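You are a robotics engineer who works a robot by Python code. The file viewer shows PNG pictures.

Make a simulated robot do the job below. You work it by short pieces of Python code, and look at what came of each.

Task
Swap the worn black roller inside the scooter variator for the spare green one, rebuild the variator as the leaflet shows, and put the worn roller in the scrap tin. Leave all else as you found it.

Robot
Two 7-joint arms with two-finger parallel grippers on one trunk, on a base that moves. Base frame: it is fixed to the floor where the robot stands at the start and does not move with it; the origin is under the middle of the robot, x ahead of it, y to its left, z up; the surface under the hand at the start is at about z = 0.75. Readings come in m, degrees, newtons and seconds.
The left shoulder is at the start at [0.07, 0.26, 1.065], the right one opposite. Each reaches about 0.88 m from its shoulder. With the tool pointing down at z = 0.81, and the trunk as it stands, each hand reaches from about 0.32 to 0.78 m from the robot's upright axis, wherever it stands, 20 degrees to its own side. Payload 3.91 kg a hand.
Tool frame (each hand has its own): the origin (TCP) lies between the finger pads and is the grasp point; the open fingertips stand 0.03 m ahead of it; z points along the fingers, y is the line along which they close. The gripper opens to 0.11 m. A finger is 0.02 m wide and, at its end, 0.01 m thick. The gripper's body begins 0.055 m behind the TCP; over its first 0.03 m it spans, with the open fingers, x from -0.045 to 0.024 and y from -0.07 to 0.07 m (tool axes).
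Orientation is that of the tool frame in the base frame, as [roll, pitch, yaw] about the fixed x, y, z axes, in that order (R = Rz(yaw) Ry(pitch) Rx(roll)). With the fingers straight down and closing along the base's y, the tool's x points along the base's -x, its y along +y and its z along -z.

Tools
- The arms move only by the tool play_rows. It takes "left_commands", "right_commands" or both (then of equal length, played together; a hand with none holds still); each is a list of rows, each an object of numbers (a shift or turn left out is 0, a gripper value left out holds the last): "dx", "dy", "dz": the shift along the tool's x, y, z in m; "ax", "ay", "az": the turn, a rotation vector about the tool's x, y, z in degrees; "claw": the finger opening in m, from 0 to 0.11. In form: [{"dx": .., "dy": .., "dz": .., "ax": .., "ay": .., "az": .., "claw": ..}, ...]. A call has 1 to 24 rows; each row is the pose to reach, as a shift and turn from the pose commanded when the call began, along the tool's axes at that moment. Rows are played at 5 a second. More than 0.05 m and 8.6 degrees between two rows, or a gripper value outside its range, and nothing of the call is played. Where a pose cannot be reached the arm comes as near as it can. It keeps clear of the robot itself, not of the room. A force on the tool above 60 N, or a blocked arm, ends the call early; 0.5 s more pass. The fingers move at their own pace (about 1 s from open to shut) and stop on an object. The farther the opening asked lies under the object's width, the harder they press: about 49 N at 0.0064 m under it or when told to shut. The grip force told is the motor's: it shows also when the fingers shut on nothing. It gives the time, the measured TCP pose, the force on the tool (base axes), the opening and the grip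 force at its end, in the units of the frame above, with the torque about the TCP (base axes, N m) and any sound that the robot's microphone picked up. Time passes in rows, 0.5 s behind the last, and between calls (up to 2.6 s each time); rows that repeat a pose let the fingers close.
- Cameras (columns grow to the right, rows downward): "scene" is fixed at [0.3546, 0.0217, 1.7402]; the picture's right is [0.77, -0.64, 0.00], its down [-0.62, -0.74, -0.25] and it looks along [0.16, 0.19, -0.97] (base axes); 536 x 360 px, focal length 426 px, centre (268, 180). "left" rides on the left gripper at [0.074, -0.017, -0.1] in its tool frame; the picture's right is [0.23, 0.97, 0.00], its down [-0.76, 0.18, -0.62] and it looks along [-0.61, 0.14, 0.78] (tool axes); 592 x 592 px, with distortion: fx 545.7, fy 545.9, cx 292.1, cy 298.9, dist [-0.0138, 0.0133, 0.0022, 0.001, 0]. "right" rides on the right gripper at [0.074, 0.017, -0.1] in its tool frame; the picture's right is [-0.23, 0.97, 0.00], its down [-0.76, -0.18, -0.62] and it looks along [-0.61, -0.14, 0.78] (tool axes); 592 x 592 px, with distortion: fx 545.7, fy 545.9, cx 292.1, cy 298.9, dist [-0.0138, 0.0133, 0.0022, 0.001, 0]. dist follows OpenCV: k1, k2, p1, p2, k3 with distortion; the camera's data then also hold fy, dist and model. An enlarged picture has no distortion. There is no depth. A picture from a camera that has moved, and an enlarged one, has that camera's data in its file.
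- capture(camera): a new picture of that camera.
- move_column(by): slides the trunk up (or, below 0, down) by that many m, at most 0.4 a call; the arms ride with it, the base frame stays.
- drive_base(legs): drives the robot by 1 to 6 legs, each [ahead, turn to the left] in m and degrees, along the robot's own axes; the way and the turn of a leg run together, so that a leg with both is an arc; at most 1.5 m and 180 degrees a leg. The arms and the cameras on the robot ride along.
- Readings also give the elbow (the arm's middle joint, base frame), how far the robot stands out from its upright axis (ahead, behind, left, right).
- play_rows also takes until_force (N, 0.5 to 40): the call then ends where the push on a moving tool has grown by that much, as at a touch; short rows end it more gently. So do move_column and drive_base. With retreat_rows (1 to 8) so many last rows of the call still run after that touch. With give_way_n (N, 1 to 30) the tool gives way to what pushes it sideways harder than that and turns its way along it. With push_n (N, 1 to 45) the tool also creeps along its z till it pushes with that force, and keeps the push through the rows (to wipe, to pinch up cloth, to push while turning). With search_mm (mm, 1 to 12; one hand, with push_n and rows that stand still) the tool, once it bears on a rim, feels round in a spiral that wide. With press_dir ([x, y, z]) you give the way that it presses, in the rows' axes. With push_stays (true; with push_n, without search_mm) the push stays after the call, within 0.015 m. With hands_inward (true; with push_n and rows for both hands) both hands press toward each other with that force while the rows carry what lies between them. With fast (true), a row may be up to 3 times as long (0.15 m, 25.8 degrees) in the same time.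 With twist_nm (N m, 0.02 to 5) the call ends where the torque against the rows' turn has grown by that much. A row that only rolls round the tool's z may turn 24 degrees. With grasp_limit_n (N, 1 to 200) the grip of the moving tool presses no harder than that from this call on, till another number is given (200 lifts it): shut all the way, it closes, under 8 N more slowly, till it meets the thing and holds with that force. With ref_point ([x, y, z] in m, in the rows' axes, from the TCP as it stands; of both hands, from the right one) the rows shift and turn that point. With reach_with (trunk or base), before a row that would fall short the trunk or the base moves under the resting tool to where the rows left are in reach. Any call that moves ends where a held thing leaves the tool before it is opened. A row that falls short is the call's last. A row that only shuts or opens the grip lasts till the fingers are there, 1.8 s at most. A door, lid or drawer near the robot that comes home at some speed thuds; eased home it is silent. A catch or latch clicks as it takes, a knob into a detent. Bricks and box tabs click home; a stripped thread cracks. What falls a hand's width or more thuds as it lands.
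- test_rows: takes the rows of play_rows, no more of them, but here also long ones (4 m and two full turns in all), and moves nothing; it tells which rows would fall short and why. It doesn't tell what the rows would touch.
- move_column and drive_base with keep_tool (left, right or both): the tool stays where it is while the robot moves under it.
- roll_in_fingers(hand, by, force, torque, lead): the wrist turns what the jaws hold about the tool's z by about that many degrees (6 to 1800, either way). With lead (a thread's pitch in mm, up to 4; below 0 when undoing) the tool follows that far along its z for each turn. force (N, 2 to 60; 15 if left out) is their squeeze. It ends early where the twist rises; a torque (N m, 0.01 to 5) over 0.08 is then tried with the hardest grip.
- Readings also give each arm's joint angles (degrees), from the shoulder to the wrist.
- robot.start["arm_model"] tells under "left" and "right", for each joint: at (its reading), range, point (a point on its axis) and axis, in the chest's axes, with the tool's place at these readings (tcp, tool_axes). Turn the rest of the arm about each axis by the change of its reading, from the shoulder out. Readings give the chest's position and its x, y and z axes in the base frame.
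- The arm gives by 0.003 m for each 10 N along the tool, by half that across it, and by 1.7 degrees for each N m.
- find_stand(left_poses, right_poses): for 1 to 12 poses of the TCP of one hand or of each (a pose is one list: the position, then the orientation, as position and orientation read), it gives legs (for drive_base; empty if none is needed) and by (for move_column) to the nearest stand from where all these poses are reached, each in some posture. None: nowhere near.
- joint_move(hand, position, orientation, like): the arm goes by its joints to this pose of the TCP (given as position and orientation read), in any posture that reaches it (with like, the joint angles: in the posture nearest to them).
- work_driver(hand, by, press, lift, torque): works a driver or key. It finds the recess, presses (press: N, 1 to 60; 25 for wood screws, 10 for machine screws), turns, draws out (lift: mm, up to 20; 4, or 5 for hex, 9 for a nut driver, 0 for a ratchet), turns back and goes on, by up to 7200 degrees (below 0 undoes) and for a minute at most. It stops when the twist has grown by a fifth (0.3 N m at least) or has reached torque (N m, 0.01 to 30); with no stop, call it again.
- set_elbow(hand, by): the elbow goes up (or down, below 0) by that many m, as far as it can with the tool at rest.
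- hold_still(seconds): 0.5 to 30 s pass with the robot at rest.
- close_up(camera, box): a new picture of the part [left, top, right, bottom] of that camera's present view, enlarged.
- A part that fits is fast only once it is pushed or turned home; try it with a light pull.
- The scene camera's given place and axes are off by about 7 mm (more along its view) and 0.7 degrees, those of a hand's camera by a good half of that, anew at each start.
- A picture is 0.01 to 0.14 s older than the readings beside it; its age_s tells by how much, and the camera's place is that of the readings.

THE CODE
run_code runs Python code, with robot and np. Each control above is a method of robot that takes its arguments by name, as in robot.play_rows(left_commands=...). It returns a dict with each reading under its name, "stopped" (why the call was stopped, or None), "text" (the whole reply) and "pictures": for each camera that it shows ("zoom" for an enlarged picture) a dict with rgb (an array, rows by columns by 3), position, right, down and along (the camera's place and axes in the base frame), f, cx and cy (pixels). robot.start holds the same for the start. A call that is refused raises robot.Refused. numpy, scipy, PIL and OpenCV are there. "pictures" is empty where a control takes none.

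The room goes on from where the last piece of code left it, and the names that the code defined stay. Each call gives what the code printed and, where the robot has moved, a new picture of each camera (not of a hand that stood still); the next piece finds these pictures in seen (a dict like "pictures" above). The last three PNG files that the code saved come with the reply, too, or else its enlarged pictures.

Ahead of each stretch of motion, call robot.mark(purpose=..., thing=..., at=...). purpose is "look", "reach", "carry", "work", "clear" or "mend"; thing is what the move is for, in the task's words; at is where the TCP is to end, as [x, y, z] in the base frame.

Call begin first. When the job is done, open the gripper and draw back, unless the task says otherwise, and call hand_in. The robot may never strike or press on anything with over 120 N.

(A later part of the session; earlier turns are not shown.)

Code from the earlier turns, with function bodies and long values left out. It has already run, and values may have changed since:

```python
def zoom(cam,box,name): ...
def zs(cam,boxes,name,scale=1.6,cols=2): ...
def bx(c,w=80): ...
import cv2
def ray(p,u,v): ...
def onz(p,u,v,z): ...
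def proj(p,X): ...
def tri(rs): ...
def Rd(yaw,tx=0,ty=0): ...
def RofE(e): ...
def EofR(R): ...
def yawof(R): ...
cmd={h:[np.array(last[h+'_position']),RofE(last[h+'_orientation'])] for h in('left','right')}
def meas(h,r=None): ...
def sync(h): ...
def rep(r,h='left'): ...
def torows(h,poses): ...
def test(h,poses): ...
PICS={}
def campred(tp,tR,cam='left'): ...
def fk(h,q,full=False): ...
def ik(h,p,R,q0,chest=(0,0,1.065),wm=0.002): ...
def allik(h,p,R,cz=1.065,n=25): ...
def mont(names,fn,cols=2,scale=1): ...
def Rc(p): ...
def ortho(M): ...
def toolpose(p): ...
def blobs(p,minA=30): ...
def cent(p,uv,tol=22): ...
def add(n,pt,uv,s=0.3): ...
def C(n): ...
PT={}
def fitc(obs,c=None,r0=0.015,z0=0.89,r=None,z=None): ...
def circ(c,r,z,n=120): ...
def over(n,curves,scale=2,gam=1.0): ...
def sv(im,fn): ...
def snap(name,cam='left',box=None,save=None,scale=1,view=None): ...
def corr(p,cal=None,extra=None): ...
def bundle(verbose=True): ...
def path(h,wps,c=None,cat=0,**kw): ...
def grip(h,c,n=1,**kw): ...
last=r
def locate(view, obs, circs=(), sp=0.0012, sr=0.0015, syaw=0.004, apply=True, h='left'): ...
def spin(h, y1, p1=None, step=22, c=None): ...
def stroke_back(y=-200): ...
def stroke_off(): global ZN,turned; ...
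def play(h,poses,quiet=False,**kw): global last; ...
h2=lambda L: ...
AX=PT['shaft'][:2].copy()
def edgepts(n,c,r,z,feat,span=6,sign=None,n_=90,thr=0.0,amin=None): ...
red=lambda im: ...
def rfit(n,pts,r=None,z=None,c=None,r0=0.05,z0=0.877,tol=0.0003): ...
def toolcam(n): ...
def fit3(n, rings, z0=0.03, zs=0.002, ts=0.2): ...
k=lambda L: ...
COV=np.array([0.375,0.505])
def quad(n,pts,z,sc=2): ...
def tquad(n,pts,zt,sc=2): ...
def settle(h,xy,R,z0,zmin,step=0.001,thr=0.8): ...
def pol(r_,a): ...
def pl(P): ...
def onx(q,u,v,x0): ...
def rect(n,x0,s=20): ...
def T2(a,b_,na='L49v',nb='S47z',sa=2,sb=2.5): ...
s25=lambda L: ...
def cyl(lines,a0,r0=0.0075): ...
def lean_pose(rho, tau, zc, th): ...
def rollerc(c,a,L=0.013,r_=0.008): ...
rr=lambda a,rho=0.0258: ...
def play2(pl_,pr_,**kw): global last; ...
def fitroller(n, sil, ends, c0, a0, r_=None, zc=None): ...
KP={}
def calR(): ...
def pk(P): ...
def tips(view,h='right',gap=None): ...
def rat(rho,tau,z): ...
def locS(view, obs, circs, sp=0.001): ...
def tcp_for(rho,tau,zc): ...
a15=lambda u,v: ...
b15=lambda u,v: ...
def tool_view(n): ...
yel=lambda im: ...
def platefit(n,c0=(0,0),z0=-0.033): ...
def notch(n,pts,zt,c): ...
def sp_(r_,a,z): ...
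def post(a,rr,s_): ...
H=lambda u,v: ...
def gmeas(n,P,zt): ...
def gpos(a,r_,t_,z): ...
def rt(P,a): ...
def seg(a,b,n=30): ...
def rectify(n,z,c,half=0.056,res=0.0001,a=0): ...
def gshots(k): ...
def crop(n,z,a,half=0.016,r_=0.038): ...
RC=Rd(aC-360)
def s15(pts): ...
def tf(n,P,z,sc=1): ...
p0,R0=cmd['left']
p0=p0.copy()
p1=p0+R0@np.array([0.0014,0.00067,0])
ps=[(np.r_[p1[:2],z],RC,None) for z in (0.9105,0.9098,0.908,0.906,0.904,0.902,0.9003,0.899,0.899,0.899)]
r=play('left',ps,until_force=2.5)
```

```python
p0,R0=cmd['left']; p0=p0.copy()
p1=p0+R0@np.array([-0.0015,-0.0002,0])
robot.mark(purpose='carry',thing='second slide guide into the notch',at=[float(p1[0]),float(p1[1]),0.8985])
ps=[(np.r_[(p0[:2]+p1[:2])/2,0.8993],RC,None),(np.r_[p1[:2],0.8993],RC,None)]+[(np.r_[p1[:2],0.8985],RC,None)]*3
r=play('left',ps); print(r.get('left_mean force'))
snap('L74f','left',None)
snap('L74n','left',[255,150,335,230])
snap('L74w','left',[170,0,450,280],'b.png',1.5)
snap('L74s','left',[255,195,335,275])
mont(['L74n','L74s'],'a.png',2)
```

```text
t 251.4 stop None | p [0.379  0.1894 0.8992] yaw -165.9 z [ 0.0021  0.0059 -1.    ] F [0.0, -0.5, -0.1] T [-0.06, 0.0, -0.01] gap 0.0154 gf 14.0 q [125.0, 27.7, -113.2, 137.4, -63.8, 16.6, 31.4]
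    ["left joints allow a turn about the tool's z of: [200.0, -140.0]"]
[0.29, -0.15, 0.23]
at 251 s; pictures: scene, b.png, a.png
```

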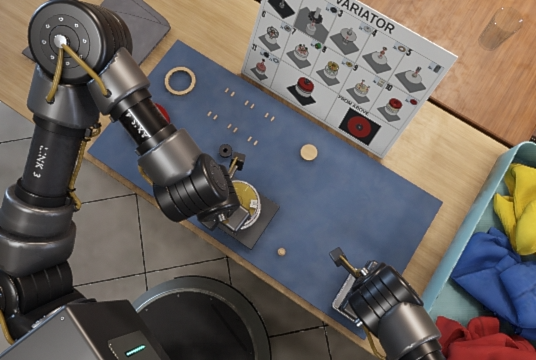

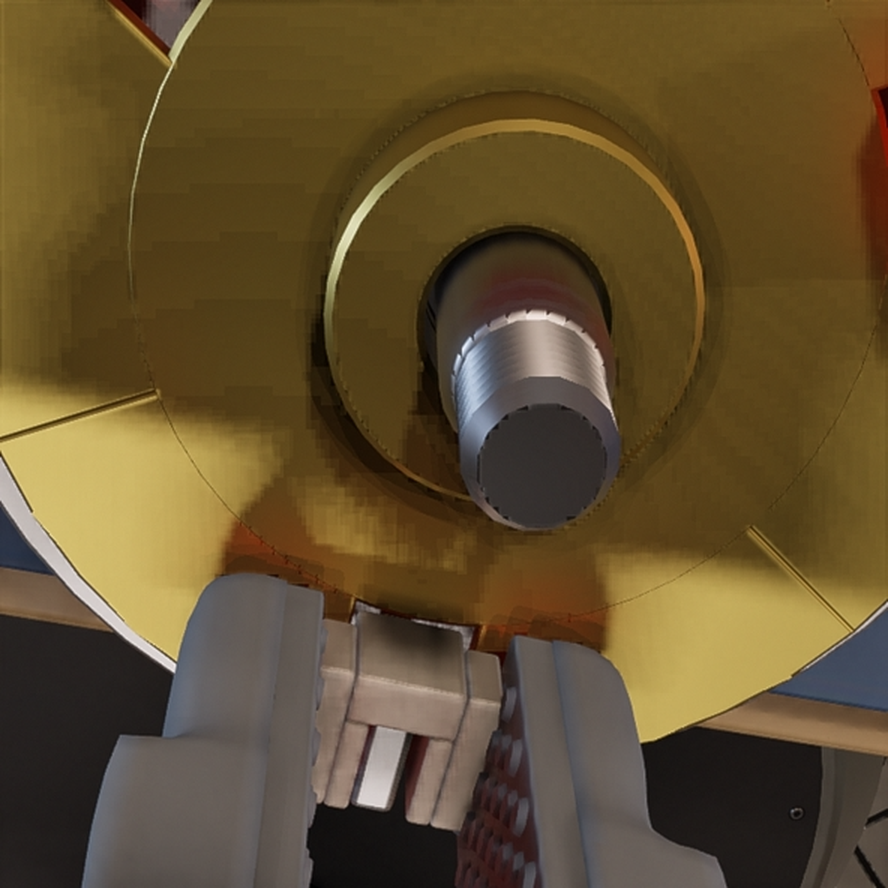

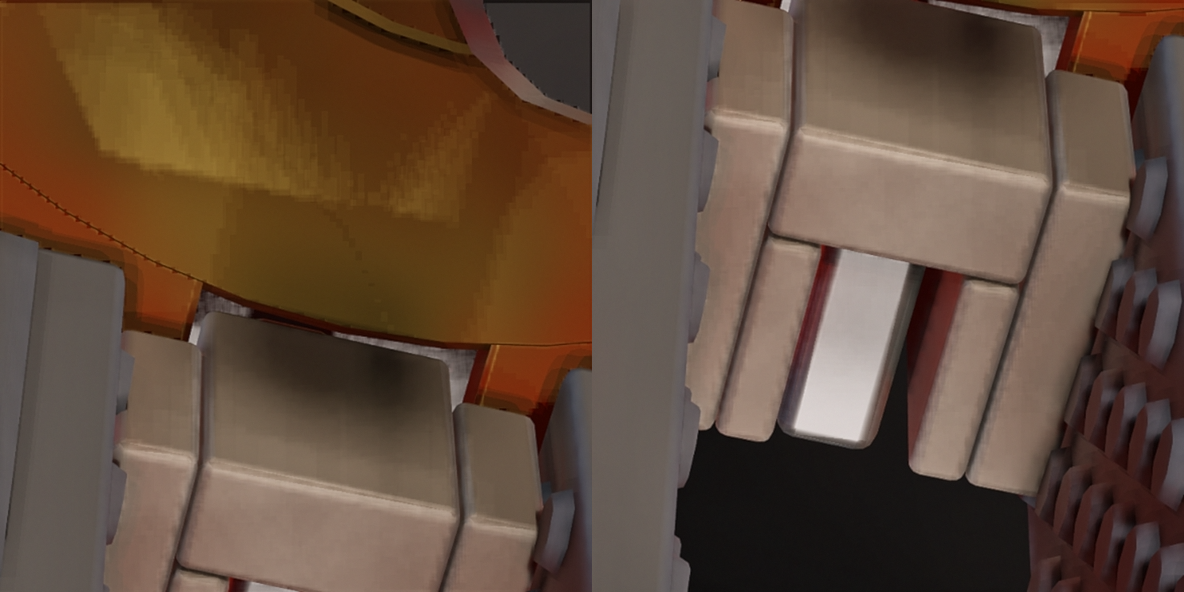

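```python
p0=cmd['left'][0].copy()
robot.mark(purpose='clear',thing='second slide guide',at=[float(p0[0]),float(p0[1]),0.94])
play('left',[(p0-[0,0,0.001],RC,None),(p0-[0,0,0.001],RC,0.027),(p0-[0,0,0.001],RC,0.027)],quiet=True)
print(last['left_finger_gap'])
Rg=Rd(-100.9)
t3=np.array([0.3481,0.3968,0.7962])
robot.mark(purpose='reach',thing='third white slide guide',at=[float(v) for v in t3])
wp=[((p0[0],p0[1],0.938),RC),((0.366,0.27,0.935),Rd(-138)),((t3[0],t3[1],0.86),Rg),((t3[0],t3[1],0.812),Rg)]
ps=path('left',wp,v=0.033,blend=0.015)
for p,R,c in ps: print(p.round(4),round(yawof(R),1), round(np.linalg.norm(p[:2]-AX),3))
play('left',ps+[ps[-1]])
snap('L75','left',[215,110,365,260],'a.png',2)
snap('S75','scene',bx((236,203),80),'b.png',1.5)
sv(np.vstack([np.hstack([crop('S75',z,a) for a in (-46.1,193.9,73.9)]) for z in (0.864,0.871)]),'c.png')
```

```text
0.0273
[0.3785 0.1891 0.9058] -166.1 0.037
[0.3784 0.1896 0.9296] -165.9 0.037
[0.3761 0.2046 0.9374] -160.7 0.039
[0.373  0.2248 0.9367] -153.7 0.05
[0.3699 0.2449 0.9359] -146.7 0.065
[0.3668 0.2651 0.9349] -139.7 0.083
[0.3635 0.288  0.9243] -132.7 0.104
[0.3601 0.3119 0.9102] -125.7 0.126
[0.3567 0.3358 0.8961] -118.7 0.15
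[0.3533 0.3597 0.8819] -111.8 0.173
[0.35   0.3836 0.8678] -104.8 0.197
[0.3481 0.3968 0.8452] -100.9 0.21
[0.3481 0.3968 0.8203] -100.9 0.21
[0.3481 0.3968 0.812 ] -100.9 0.21
t 255.5 stop None | p [0.3492 0.3961 0.8118] yaw -100.8 z [ 0.0041  0.0028 -1.    ] F [-0.5, -0.5, -1.2] T [0.01, 0.02, -0.01] gap 0.0273 gf 0.0 q [122.7, 64.2, -130.5, 138.1, -73.0, 1.2, 58.4]
    ["left joints allow a turn about the tool's z of: [230.0, -110.0]"]
at 255 s; pictures: scene, left, a.png, b.png, c.png
```

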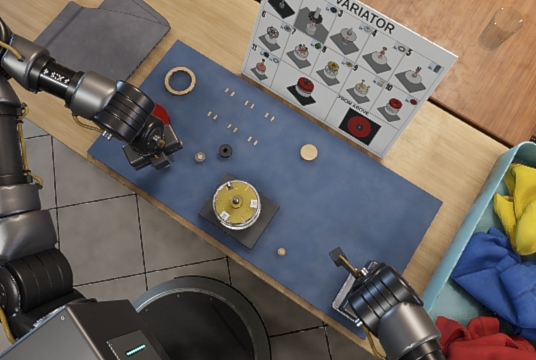

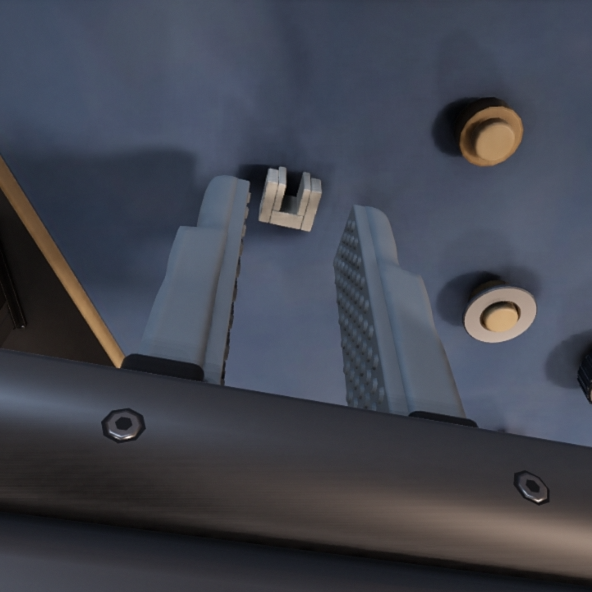

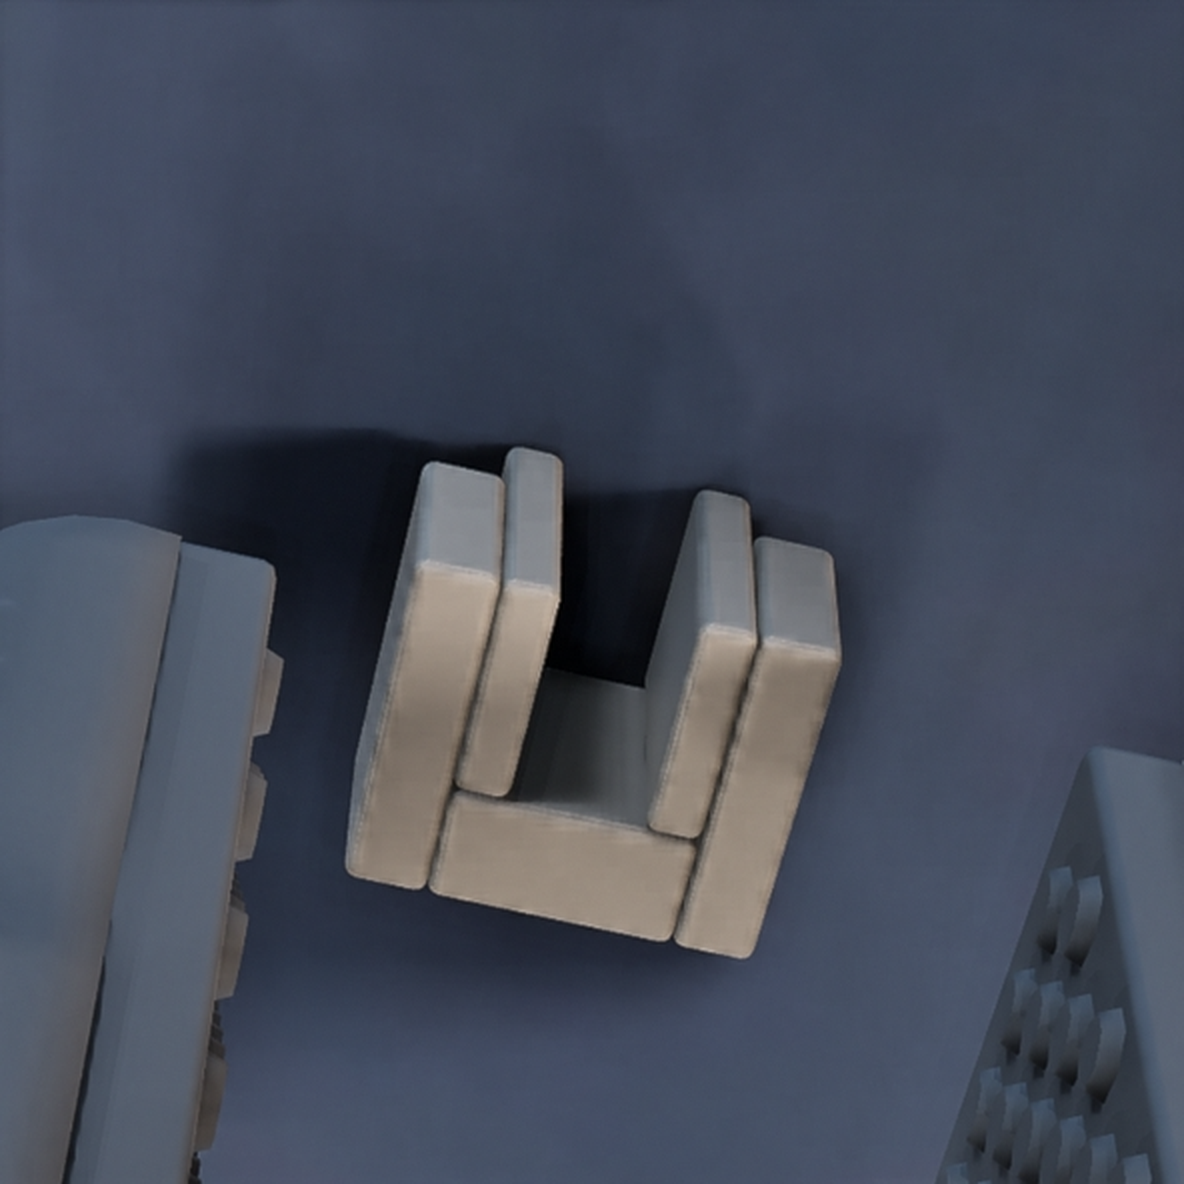

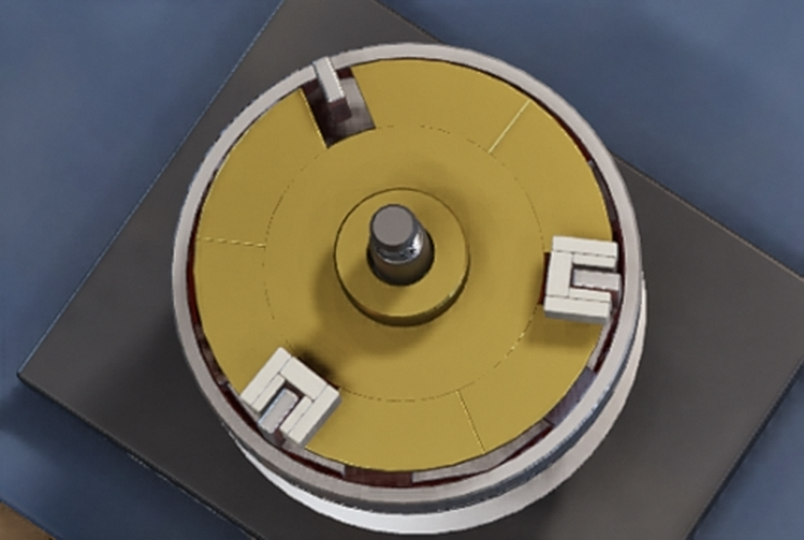

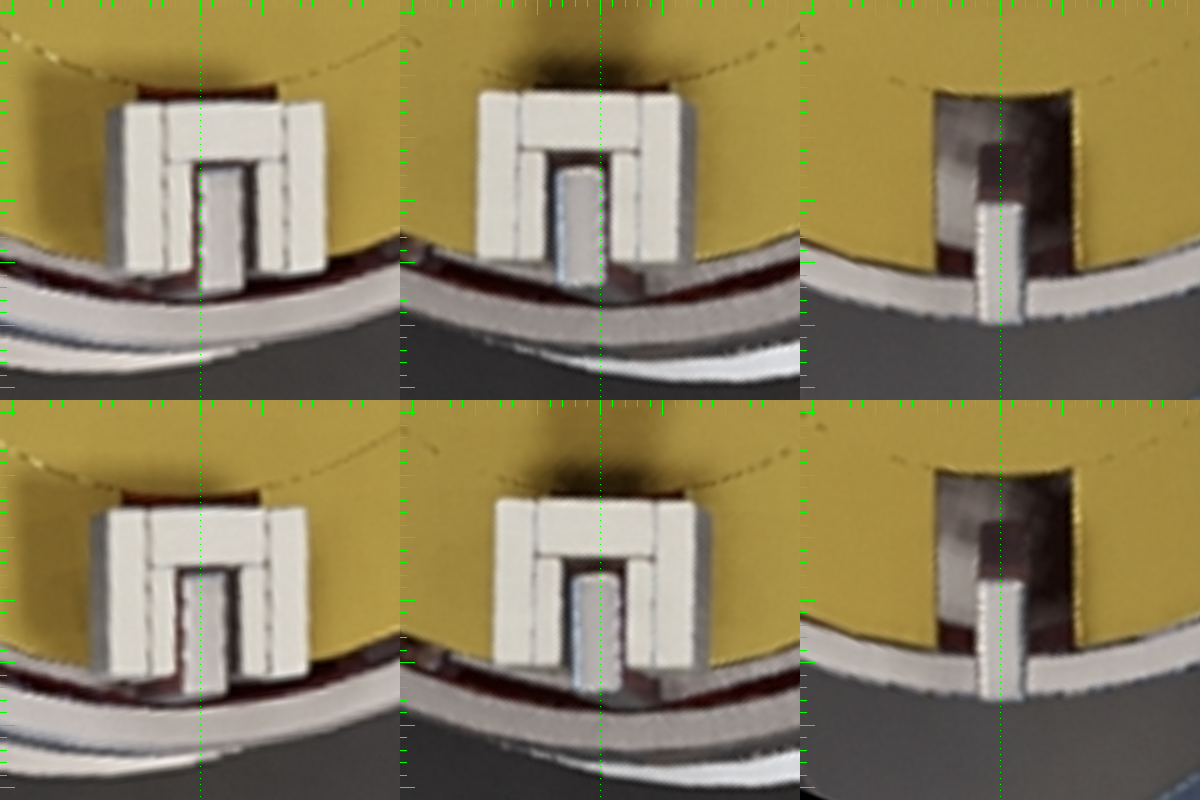

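```python
c=tquad('L75',[(420,560),(845,650),(748,963),(343,876)],0.0403)
p_,R_=cmd['left']; d=R_@np.r_[c-[0.0,0.0002],0]; print(d)
t3=np.r_[(p_+d*0.8)[:2],0.7962]
ps=[(p_+(t3-p_)*k,Rg,None) for k in (0.3,0.7,0.95,1)]+[(t3,Rg,0.0133)]*3
r=play('left',ps); print(r.get('left_mean force'))
snap('L76','left',[225,150,365,290],'a.png',2)
snap('L76f','left',None)
```

```text
L75 zt 0.0403 c mm [-0.48 -1.17] len 13.60 wid 15.96 ang 0.6 -0.1
[-0.0014 -0.0002  0.    ]
t 257.3 stop None | p [0.3476 0.3974 0.7971] yaw -100.9 z [ 0.0038  0.0011 -1.    ] F [-0.8, 0.2, 1.3] T [-0.01, -0.01, 0.0] gap 0.0154 gf 13.7 q [119.9, 64.5, -130.9, 137.7, -71.8, -1.6, 57.8]
    ["left joints allow a turn about the tool's z of: [230.0, -110.0]"]
[0.32, 0.06, 0.32]
at 257 s; pictures: scene, left, a.png
```

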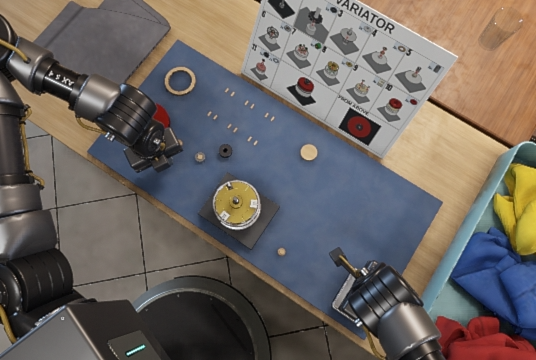

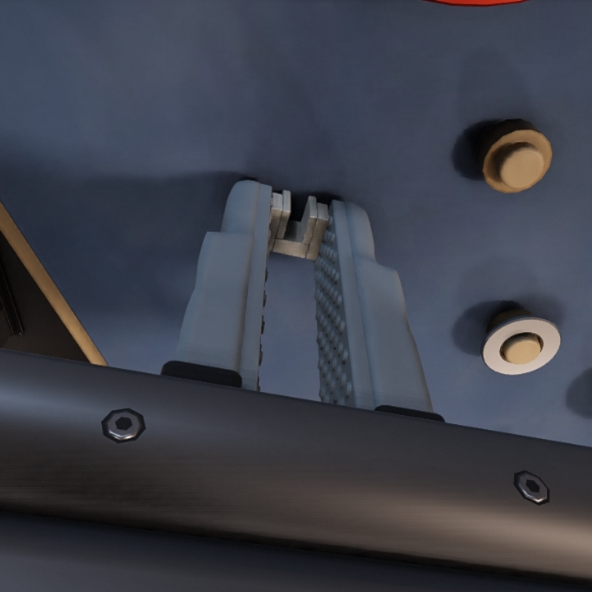

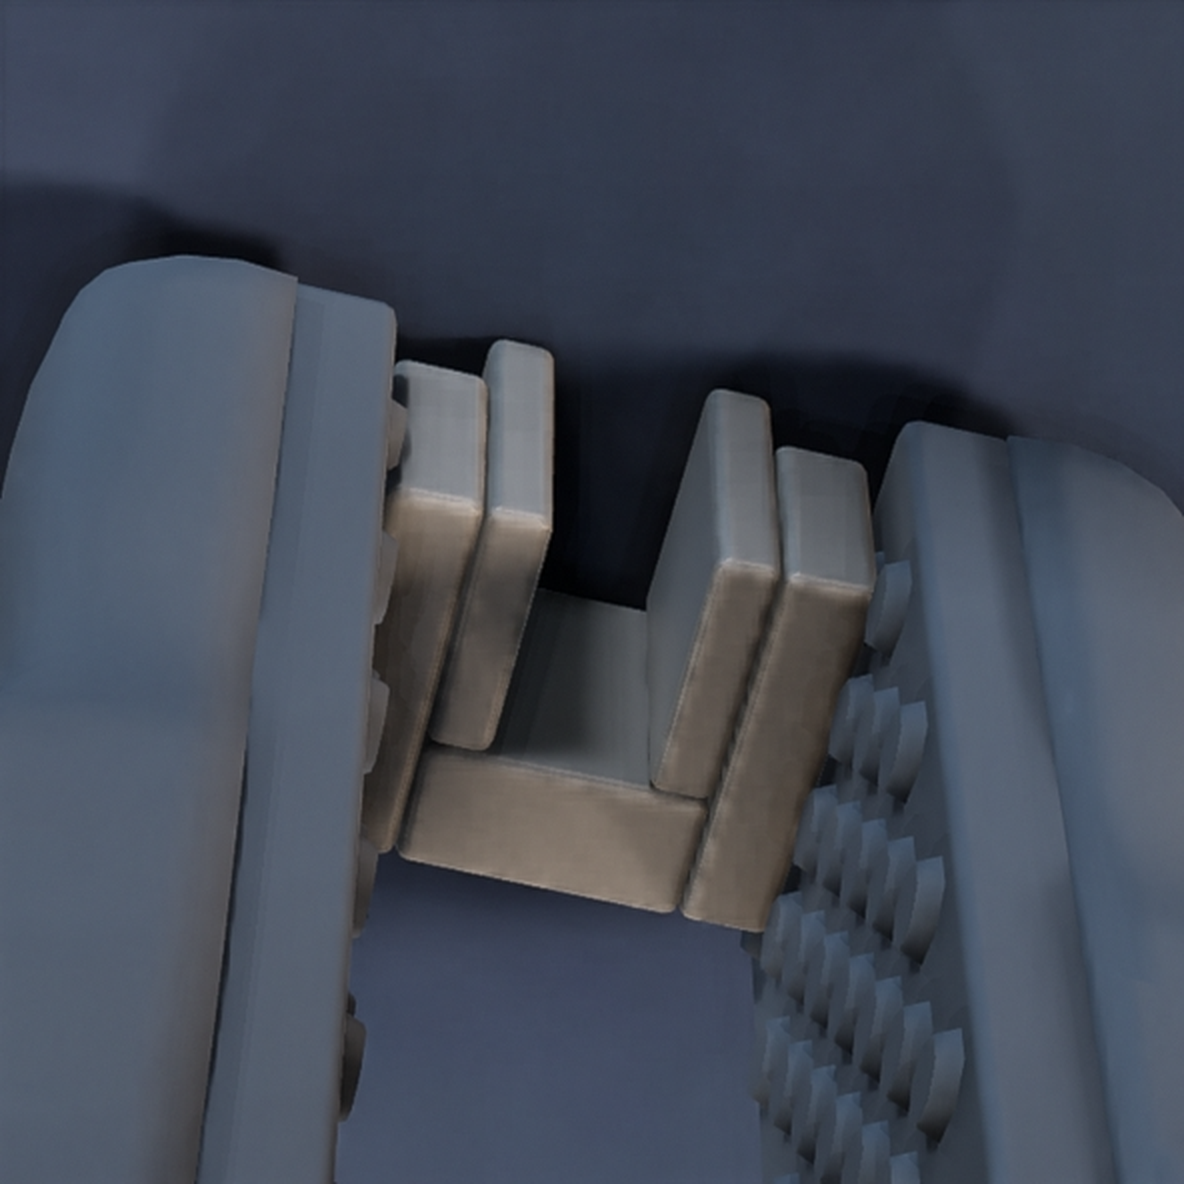

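```python
zt=0.0250
gmeas('L76',{'legL in':(552,520),'legR in':(716,560),'slotL':(490,752),'slotR':(648,786),'blkL':(395,858),'blkR':(679,915)},zt)
gmeas('L76',{'legL in b':(555,349),'legR in b':(709,386),'legL out b':(490,337),'legR out b':(771,399),'slot b L':(540,589),'slot b R':(646,611)},zt+0.0119)
aB=73.9; RB=Rd(aB-180)
# tool +x points outward here
tB=gpos(aB,0.0377,0.0003,0.9112)
p0,R0=cmd['left']
wp=[(p0+[0,0,0.04],R0),((0.385,0.32,0.925),Rd(-103)),((tB[0]-0.007,tB[1]+0.015,0.942),RB),(np.r_[tB[:2],0.93],RB),(tB,RB)]
ps=path('left',wp,v=0.03,blend=0.015)
for p,R,c in ps: print(p.round(4),round(yawof(R),1), round(np.linalg.norm(p[:2]-AX),3))
```

```text
legL in [ 6.32 -2.52]
  legR in [6.15 2.83]
  slotL [-2.4  -2.52]
  slotR [-2.46  2.78]
  blkL [-7.12 -4.66]
  blkR [-7.11  5.01]
  legL in b [ 6.24 -2.46]
  legR in b [6.12 2.88]
  legL out b [ 6.16 -4.67]
  legR out b [6.14 5.03]
  slot b L [-2.76 -0.86]
  slot b R [-2.74  2.92]
[0.347  0.3966 0.8033] -100.9 0.21
[0.347  0.3965 0.8245] -100.9 0.21
[0.3521 0.3863 0.8482] -101.2 0.199
[0.3608 0.3688 0.8684] -101.7 0.179
[0.3694 0.3513 0.8887] -102.1 0.16
[0.3781 0.3338 0.909 ] -102.6 0.141
[0.3875 0.3144 0.9255] -103.3 0.12
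[0.3989 0.2897 0.9323] -104.3 0.093
[0.4104 0.2647 0.9383] -105.4 0.067
[0.4209 0.2418 0.9351] -106.1 0.044
[0.4244 0.2344 0.9183] -106.1 0.038
[0.4244 0.2344 0.9112] -106.1 0.038
at 257 s; pictures: none, as the robot has not moved
```

```python
robot.mark(purpose='carry',thing='third white slide guide to its post',at=[float(v) for v in tB])
play('left',ps+[ps[-1]])
snap('L77f','left',None)
snap('L77n','left',[245,150,345,250],'a.png',2)
snap('L77w','left',[150,120,450,420],'b.png',1.5)
```

```text
t 260.1 stop None | p [0.4236 0.2348 0.9135] yaw -106.2 z [ 0.0031  0.0045 -1.    ] F [-0.3, 1.3, 0.0] T [0.03, 0.0, 0.03] gap 0.0154 gf 13.5 q [126.5, 34.0, -117.0, 128.8, -67.6, 19.8, 75.4]
    ["left joints allow a turn about the tool's z of: [240.0, -90.0]"]
at 260 s; pictures: scene, left, a.png, b.png
```

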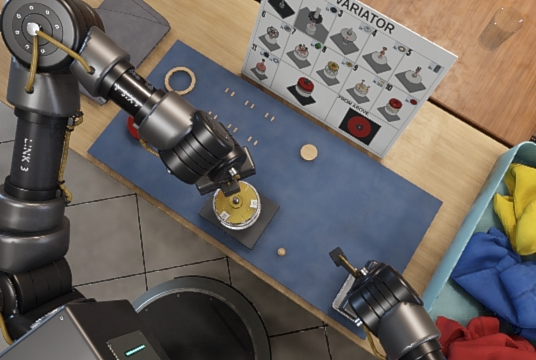

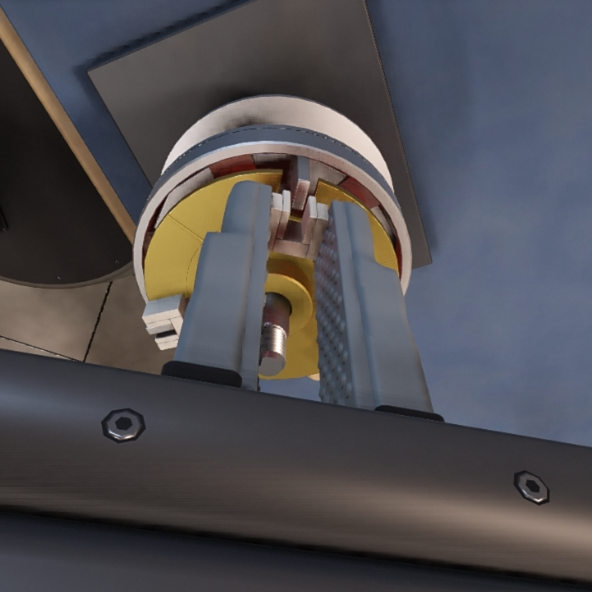

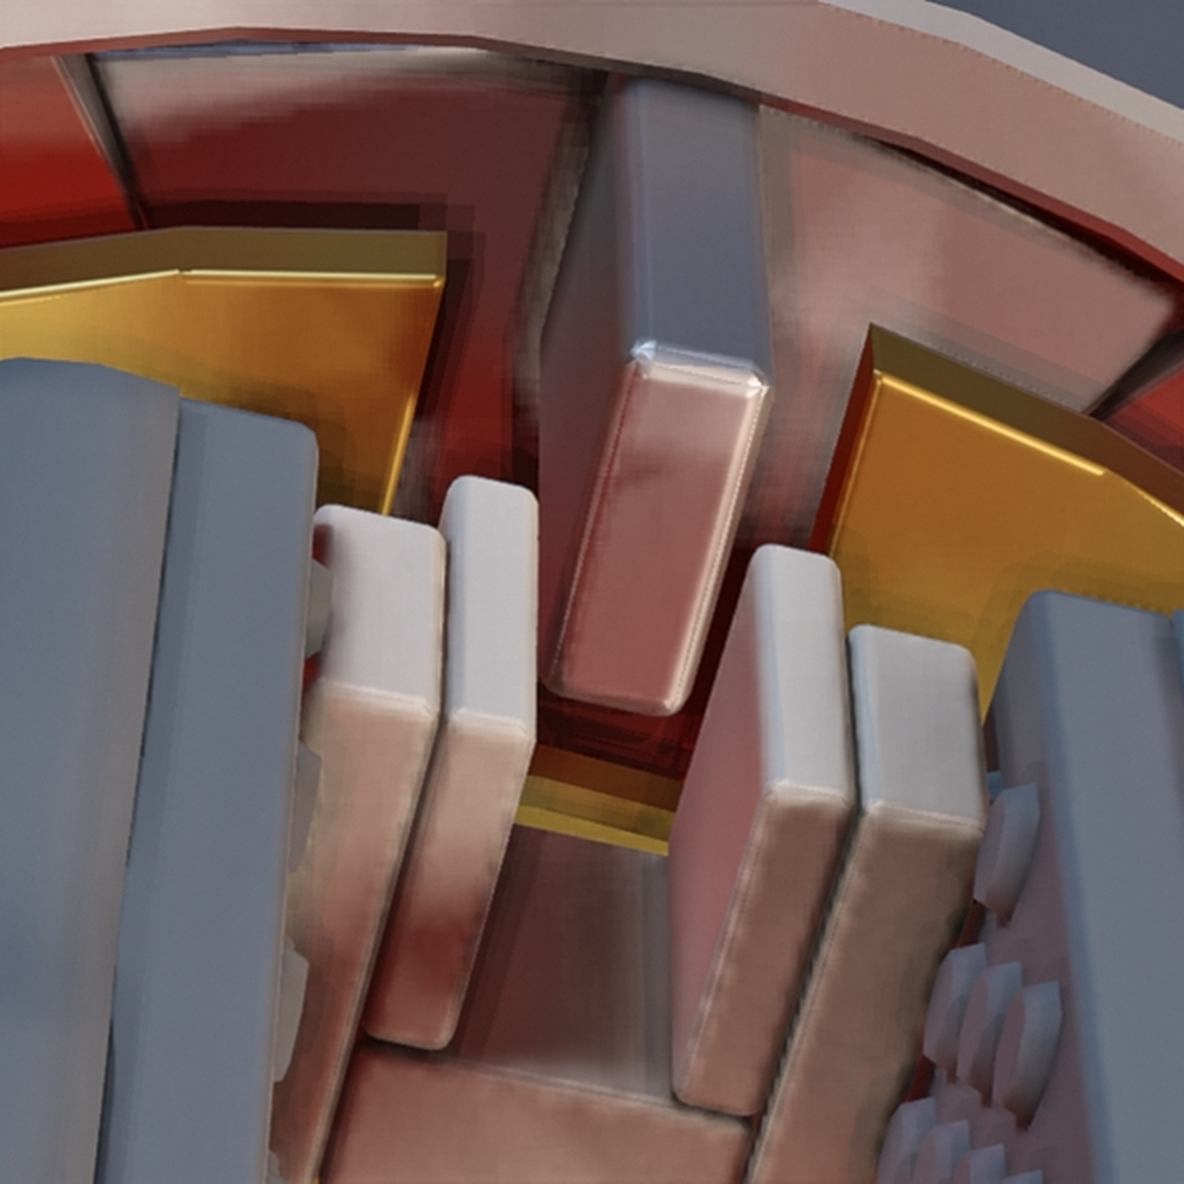

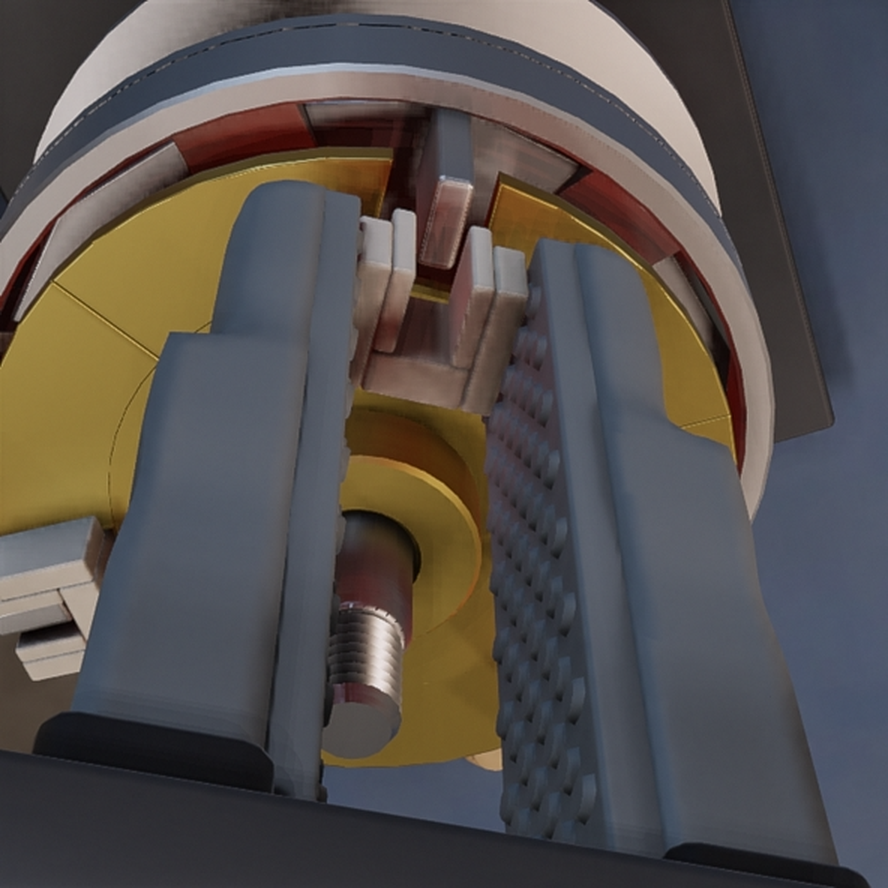

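```python
for k,v in {**PT,**KP}.items():
    try:
        uv=proj(C('L77f'),np.array(v))[0]
        if 0<uv[0]<592 and 0<uv[1]<400: print(k,np.round(v,4),uv.round(1))
    except Exception as e: pass
snap('L77c','left',[58,40,118,100]); snap('L77e','left',[400,235,460,295]); snap('L77t','left',[242,335,302,395])
mont(['L77c','L77e','L77t'],'a.png',3,0.7)
for zT in (0.9112,0.9125,0.9135):
    print(zT)
    tf('L77n',{'post oL':(630,348),'post oR':(773,377),'post iR':(682,720),'post iL':(541,692)},zT-0.8707,2)
    tf('L77n',{'notch oL':(442,277),'notch oR':(876,371),'inner':(595,820)},zT-0.864,2)
    tf('L77w',{'shaft':(361,730)},zT-0.9019,1.5)
```

```text
shaft [0.4146 0.1979 0.9019] [265.9 371.1]
peg3 [0.4321 0.0593 0.768 ] [318.1 373.2]
w2 [0.4174 0.1539 0.8509] [285.7 357.4]
w3 [0.4538 0.1789 0.8512] [376.9 307.8]
pin [0.4382 0.171  0.8711] [339.5 360.5]
pif [0.4404 0.1733 0.871 ] [345.7 355.5]
w4 [0.3881 0.1623 0.851 ] [212.4 345.1]
w5 [0.458  0.1934 0.851 ] [390.3 276.4]
w6 [0.4505 0.2232 0.851 ] [373.4 204.5]
pof [0.447  0.1671 0.871 ] [363.4 367.3]
bc [0.4926 0.1486 0.7799] [432.6 264.7]
w7 [0.3774 0.1731 0.851 ] [181.7 325.7]
pc1 [0.3783 0.1911 0.871 ] [166.2 324. ]
pc2 [0.3703 0.1854 0.871 ] [146.6 337.1]
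0.9112
   post oL [ 8.6  -0.82]
   post oR [8.67 2.73]
   post iR [-0.91  2.87]
   post iL [-0.97 -0.75]
   notch oL [ 6.28 -5.05]
   notch oR [6.35 6.2 ]
   inner [-7.88  2.33]
   shaft [-35.63   2.03]
0.9125
   post oL [ 8.   -0.66]
   post oR [8.07 2.92]
   post iR [-1.59  3.06]
   post iL [-1.65 -0.59]
   notch oL [ 5.68 -4.94]
   notch oR [5.76 6.41]
   inner [-8.6   2.51]
   shaft [-36.9    2.27]
0.9135
   post oL [ 7.54 -0.54]
   post oR [7.61 3.07]
   post iR [-2.12  3.21]
   post iL [-2.18 -0.47]
   notch oL [ 5.23 -4.85]
   notch oR [5.3  6.57]
   inner [-9.15  2.65]
   shaft [-37.89   2.45]
at 260 s; pictures: a.png
```

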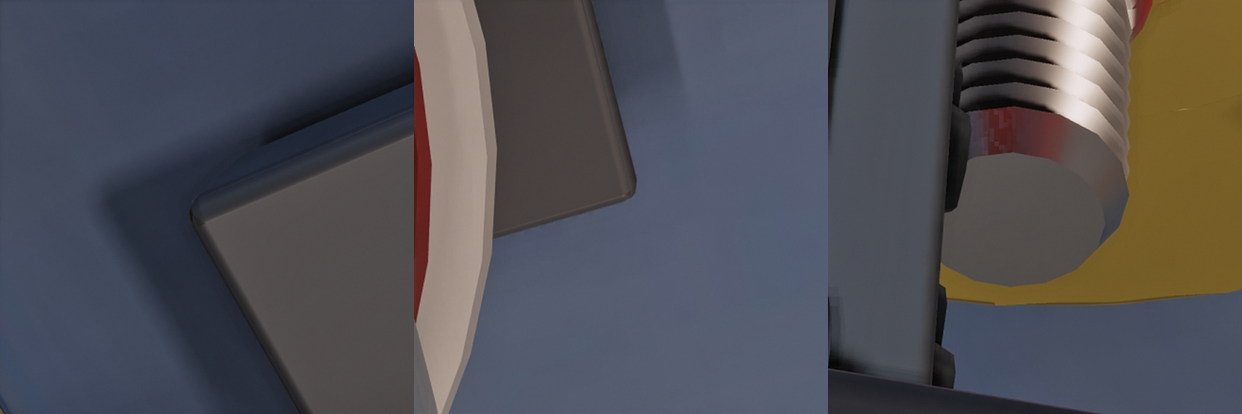

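```python
p0,R0=cmd['left']; p0=p0.copy()
p1=p0+R0@np.array([-0.0013,0.001,0])
robot.mark(purpose='carry',thing='third slide guide onto its post and into the notch',at=[float(p1[0]),float(p1[1]),0.898])
ps=[(np.r_[p1[:2],z],RB,None) for z in (0.9105,0.909,0.907,0.905,0.903,0.901,0.8993,0.898,0.898,0.898)]
r=play('left',ps,until_force=2.5); print(r.get('left_mean force'))
snap('L78f','left',None)
snap('L78n','left',[245,150,345,250],'a.png',2)
snap('L78w','left',[150,120,450,420],'b.png',1.5)
```

```text
t 262.3 stop None | p [0.4263 0.2345 0.8981] yaw -106.2 z [ 0.0031  0.0045 -1.    ] F [0.1, 0.6, 0.4] T [0.03, -0.04, -0.02] gap 0.0154 gf 14.4 q [125.1, 33.6, -118.2, 128.7, -66.6, 17.7, 75.5]
    ["left joints allow a turn about the tool's z of: [240.0, -90.0]"]
[0.04, -0.13, -0.13]
at 262 s; pictures: scene, left, a.png, b.png
```

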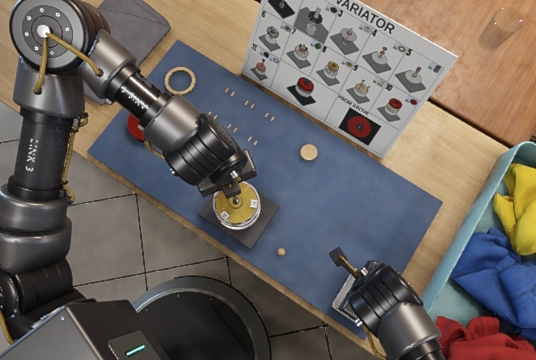

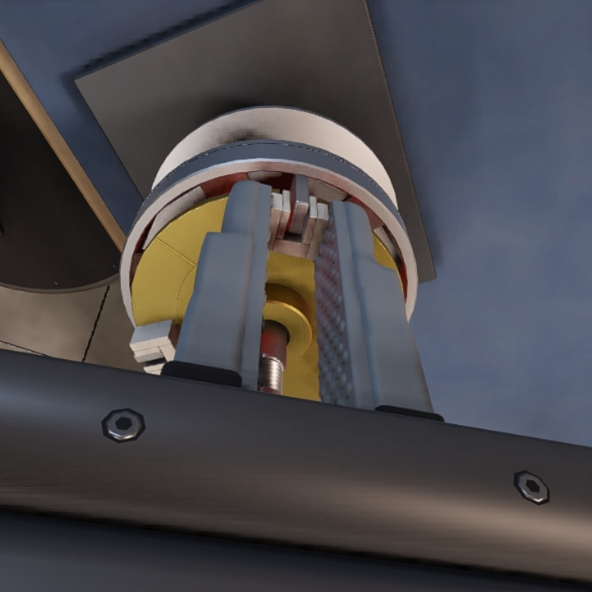

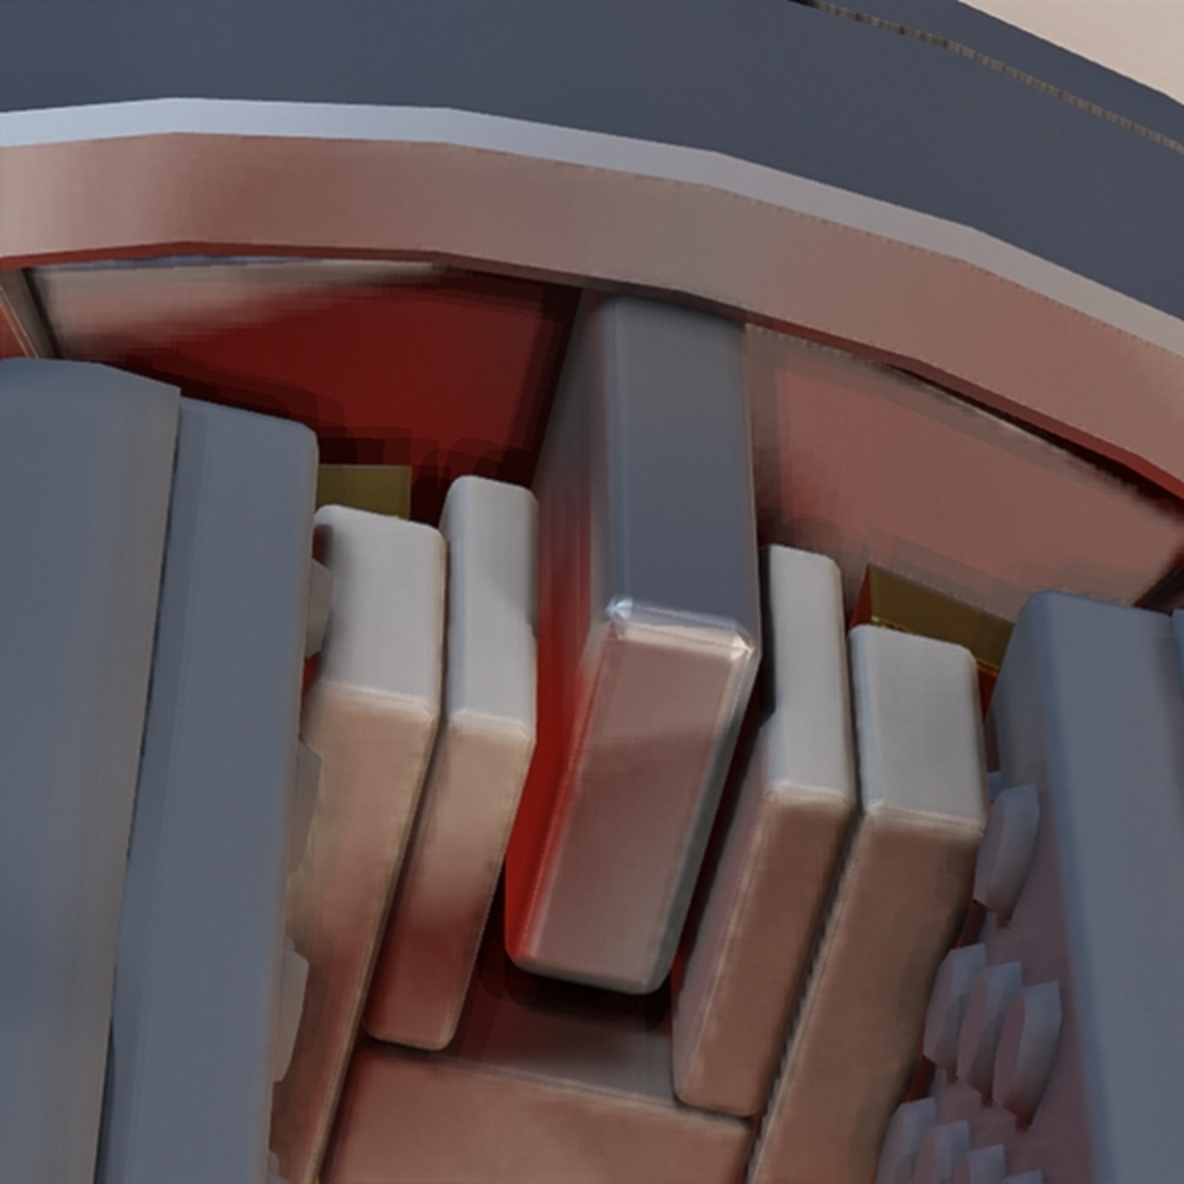

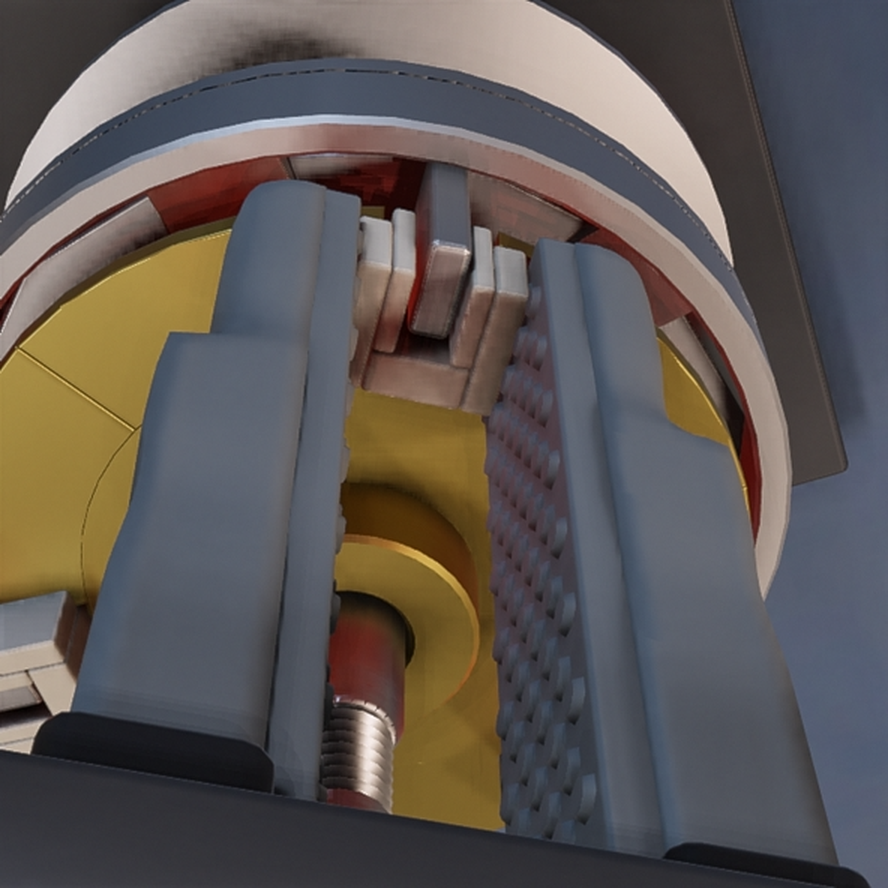

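```python
p0=cmd['left'][0].copy()
robot.mark(purpose='clear',thing='third slide guide',at=[float(p0[0]),float(p0[1]),0.93])
play('left',[(p0-[0,0,0.0003],RB,0.027),(p0-[0,0,0.0003],RB,0.027)],quiet=True)
print(last['left_finger_gap'],COV)
R70=Rd(-70)
robot.mark(purpose='reach',thing='red cover',at=[float(COV[0]),float(COV[1]),0.814])
wp=[((p0[0],p0[1],0.935),RB),((0.41,0.32,0.93),Rd(-93)),((COV[0],COV[1],0.865),R70),((COV[0],COV[1],0.832),R70)]
ps=path('left',wp,v=0.035,blend=0.015,c=0.042,cat=0.3)
for p,R,c in ps: print(p.round(4),round(yawof(R),1),c)
play('left',ps+[ps[-1]])
snap('L79f','left',None)
snap('L79','left',[205,110,385,290],'a.png',1.5)
snap('S76','scene',bx((236,203),80),'b.png',1.5)
sv(np.vstack([np.hstack([crop('S76',z,a) for a in (-46.1,193.9,73.9)]) for z in (0.873,)]),'c.png')
```

```text
0.0272 [0.375 0.505]
[0.425  0.2329 0.9059] -106.1 None
[0.4247 0.2347 0.9284] -105.8 None
[0.4202 0.2603 0.9334] -102.0 None
[0.4147 0.2924 0.9316] -97.1 0.042
[0.4092 0.3241 0.928 ] -92.5 0.042
[0.4035 0.3544 0.9179] -88.7 0.042
[0.3978 0.3846 0.9073] -85.0 0.042
[0.3921 0.4148 0.8967] -81.2 0.042
[0.3863 0.445  0.8861] -77.5 0.042
[0.3806 0.4752 0.8755] -73.7 0.042
[0.3756 0.5017 0.8622] -70.4 0.042
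[0.375  0.505  0.8401] -70.0 0.042
[0.375 0.505 0.832] -70.0 0.042
t 266.3 stop None | p [0.3738 0.5044 0.8318] yaw -69.9 z [ 0.0039 -0.0004 -1.    ] F [0.3, -0.4, 0.9] T [0.03, 0.02, 0.0] gap 0.0425 gf 0.0 q [135.9, 74.8, -139.7, 119.9, -80.3, 6.9, 60.9]
    ["left joints allow a turn about the tool's z of: [230.0, -110.0]"]
at 266 s; pictures: scene, left, a.png, b.png, c.png
```

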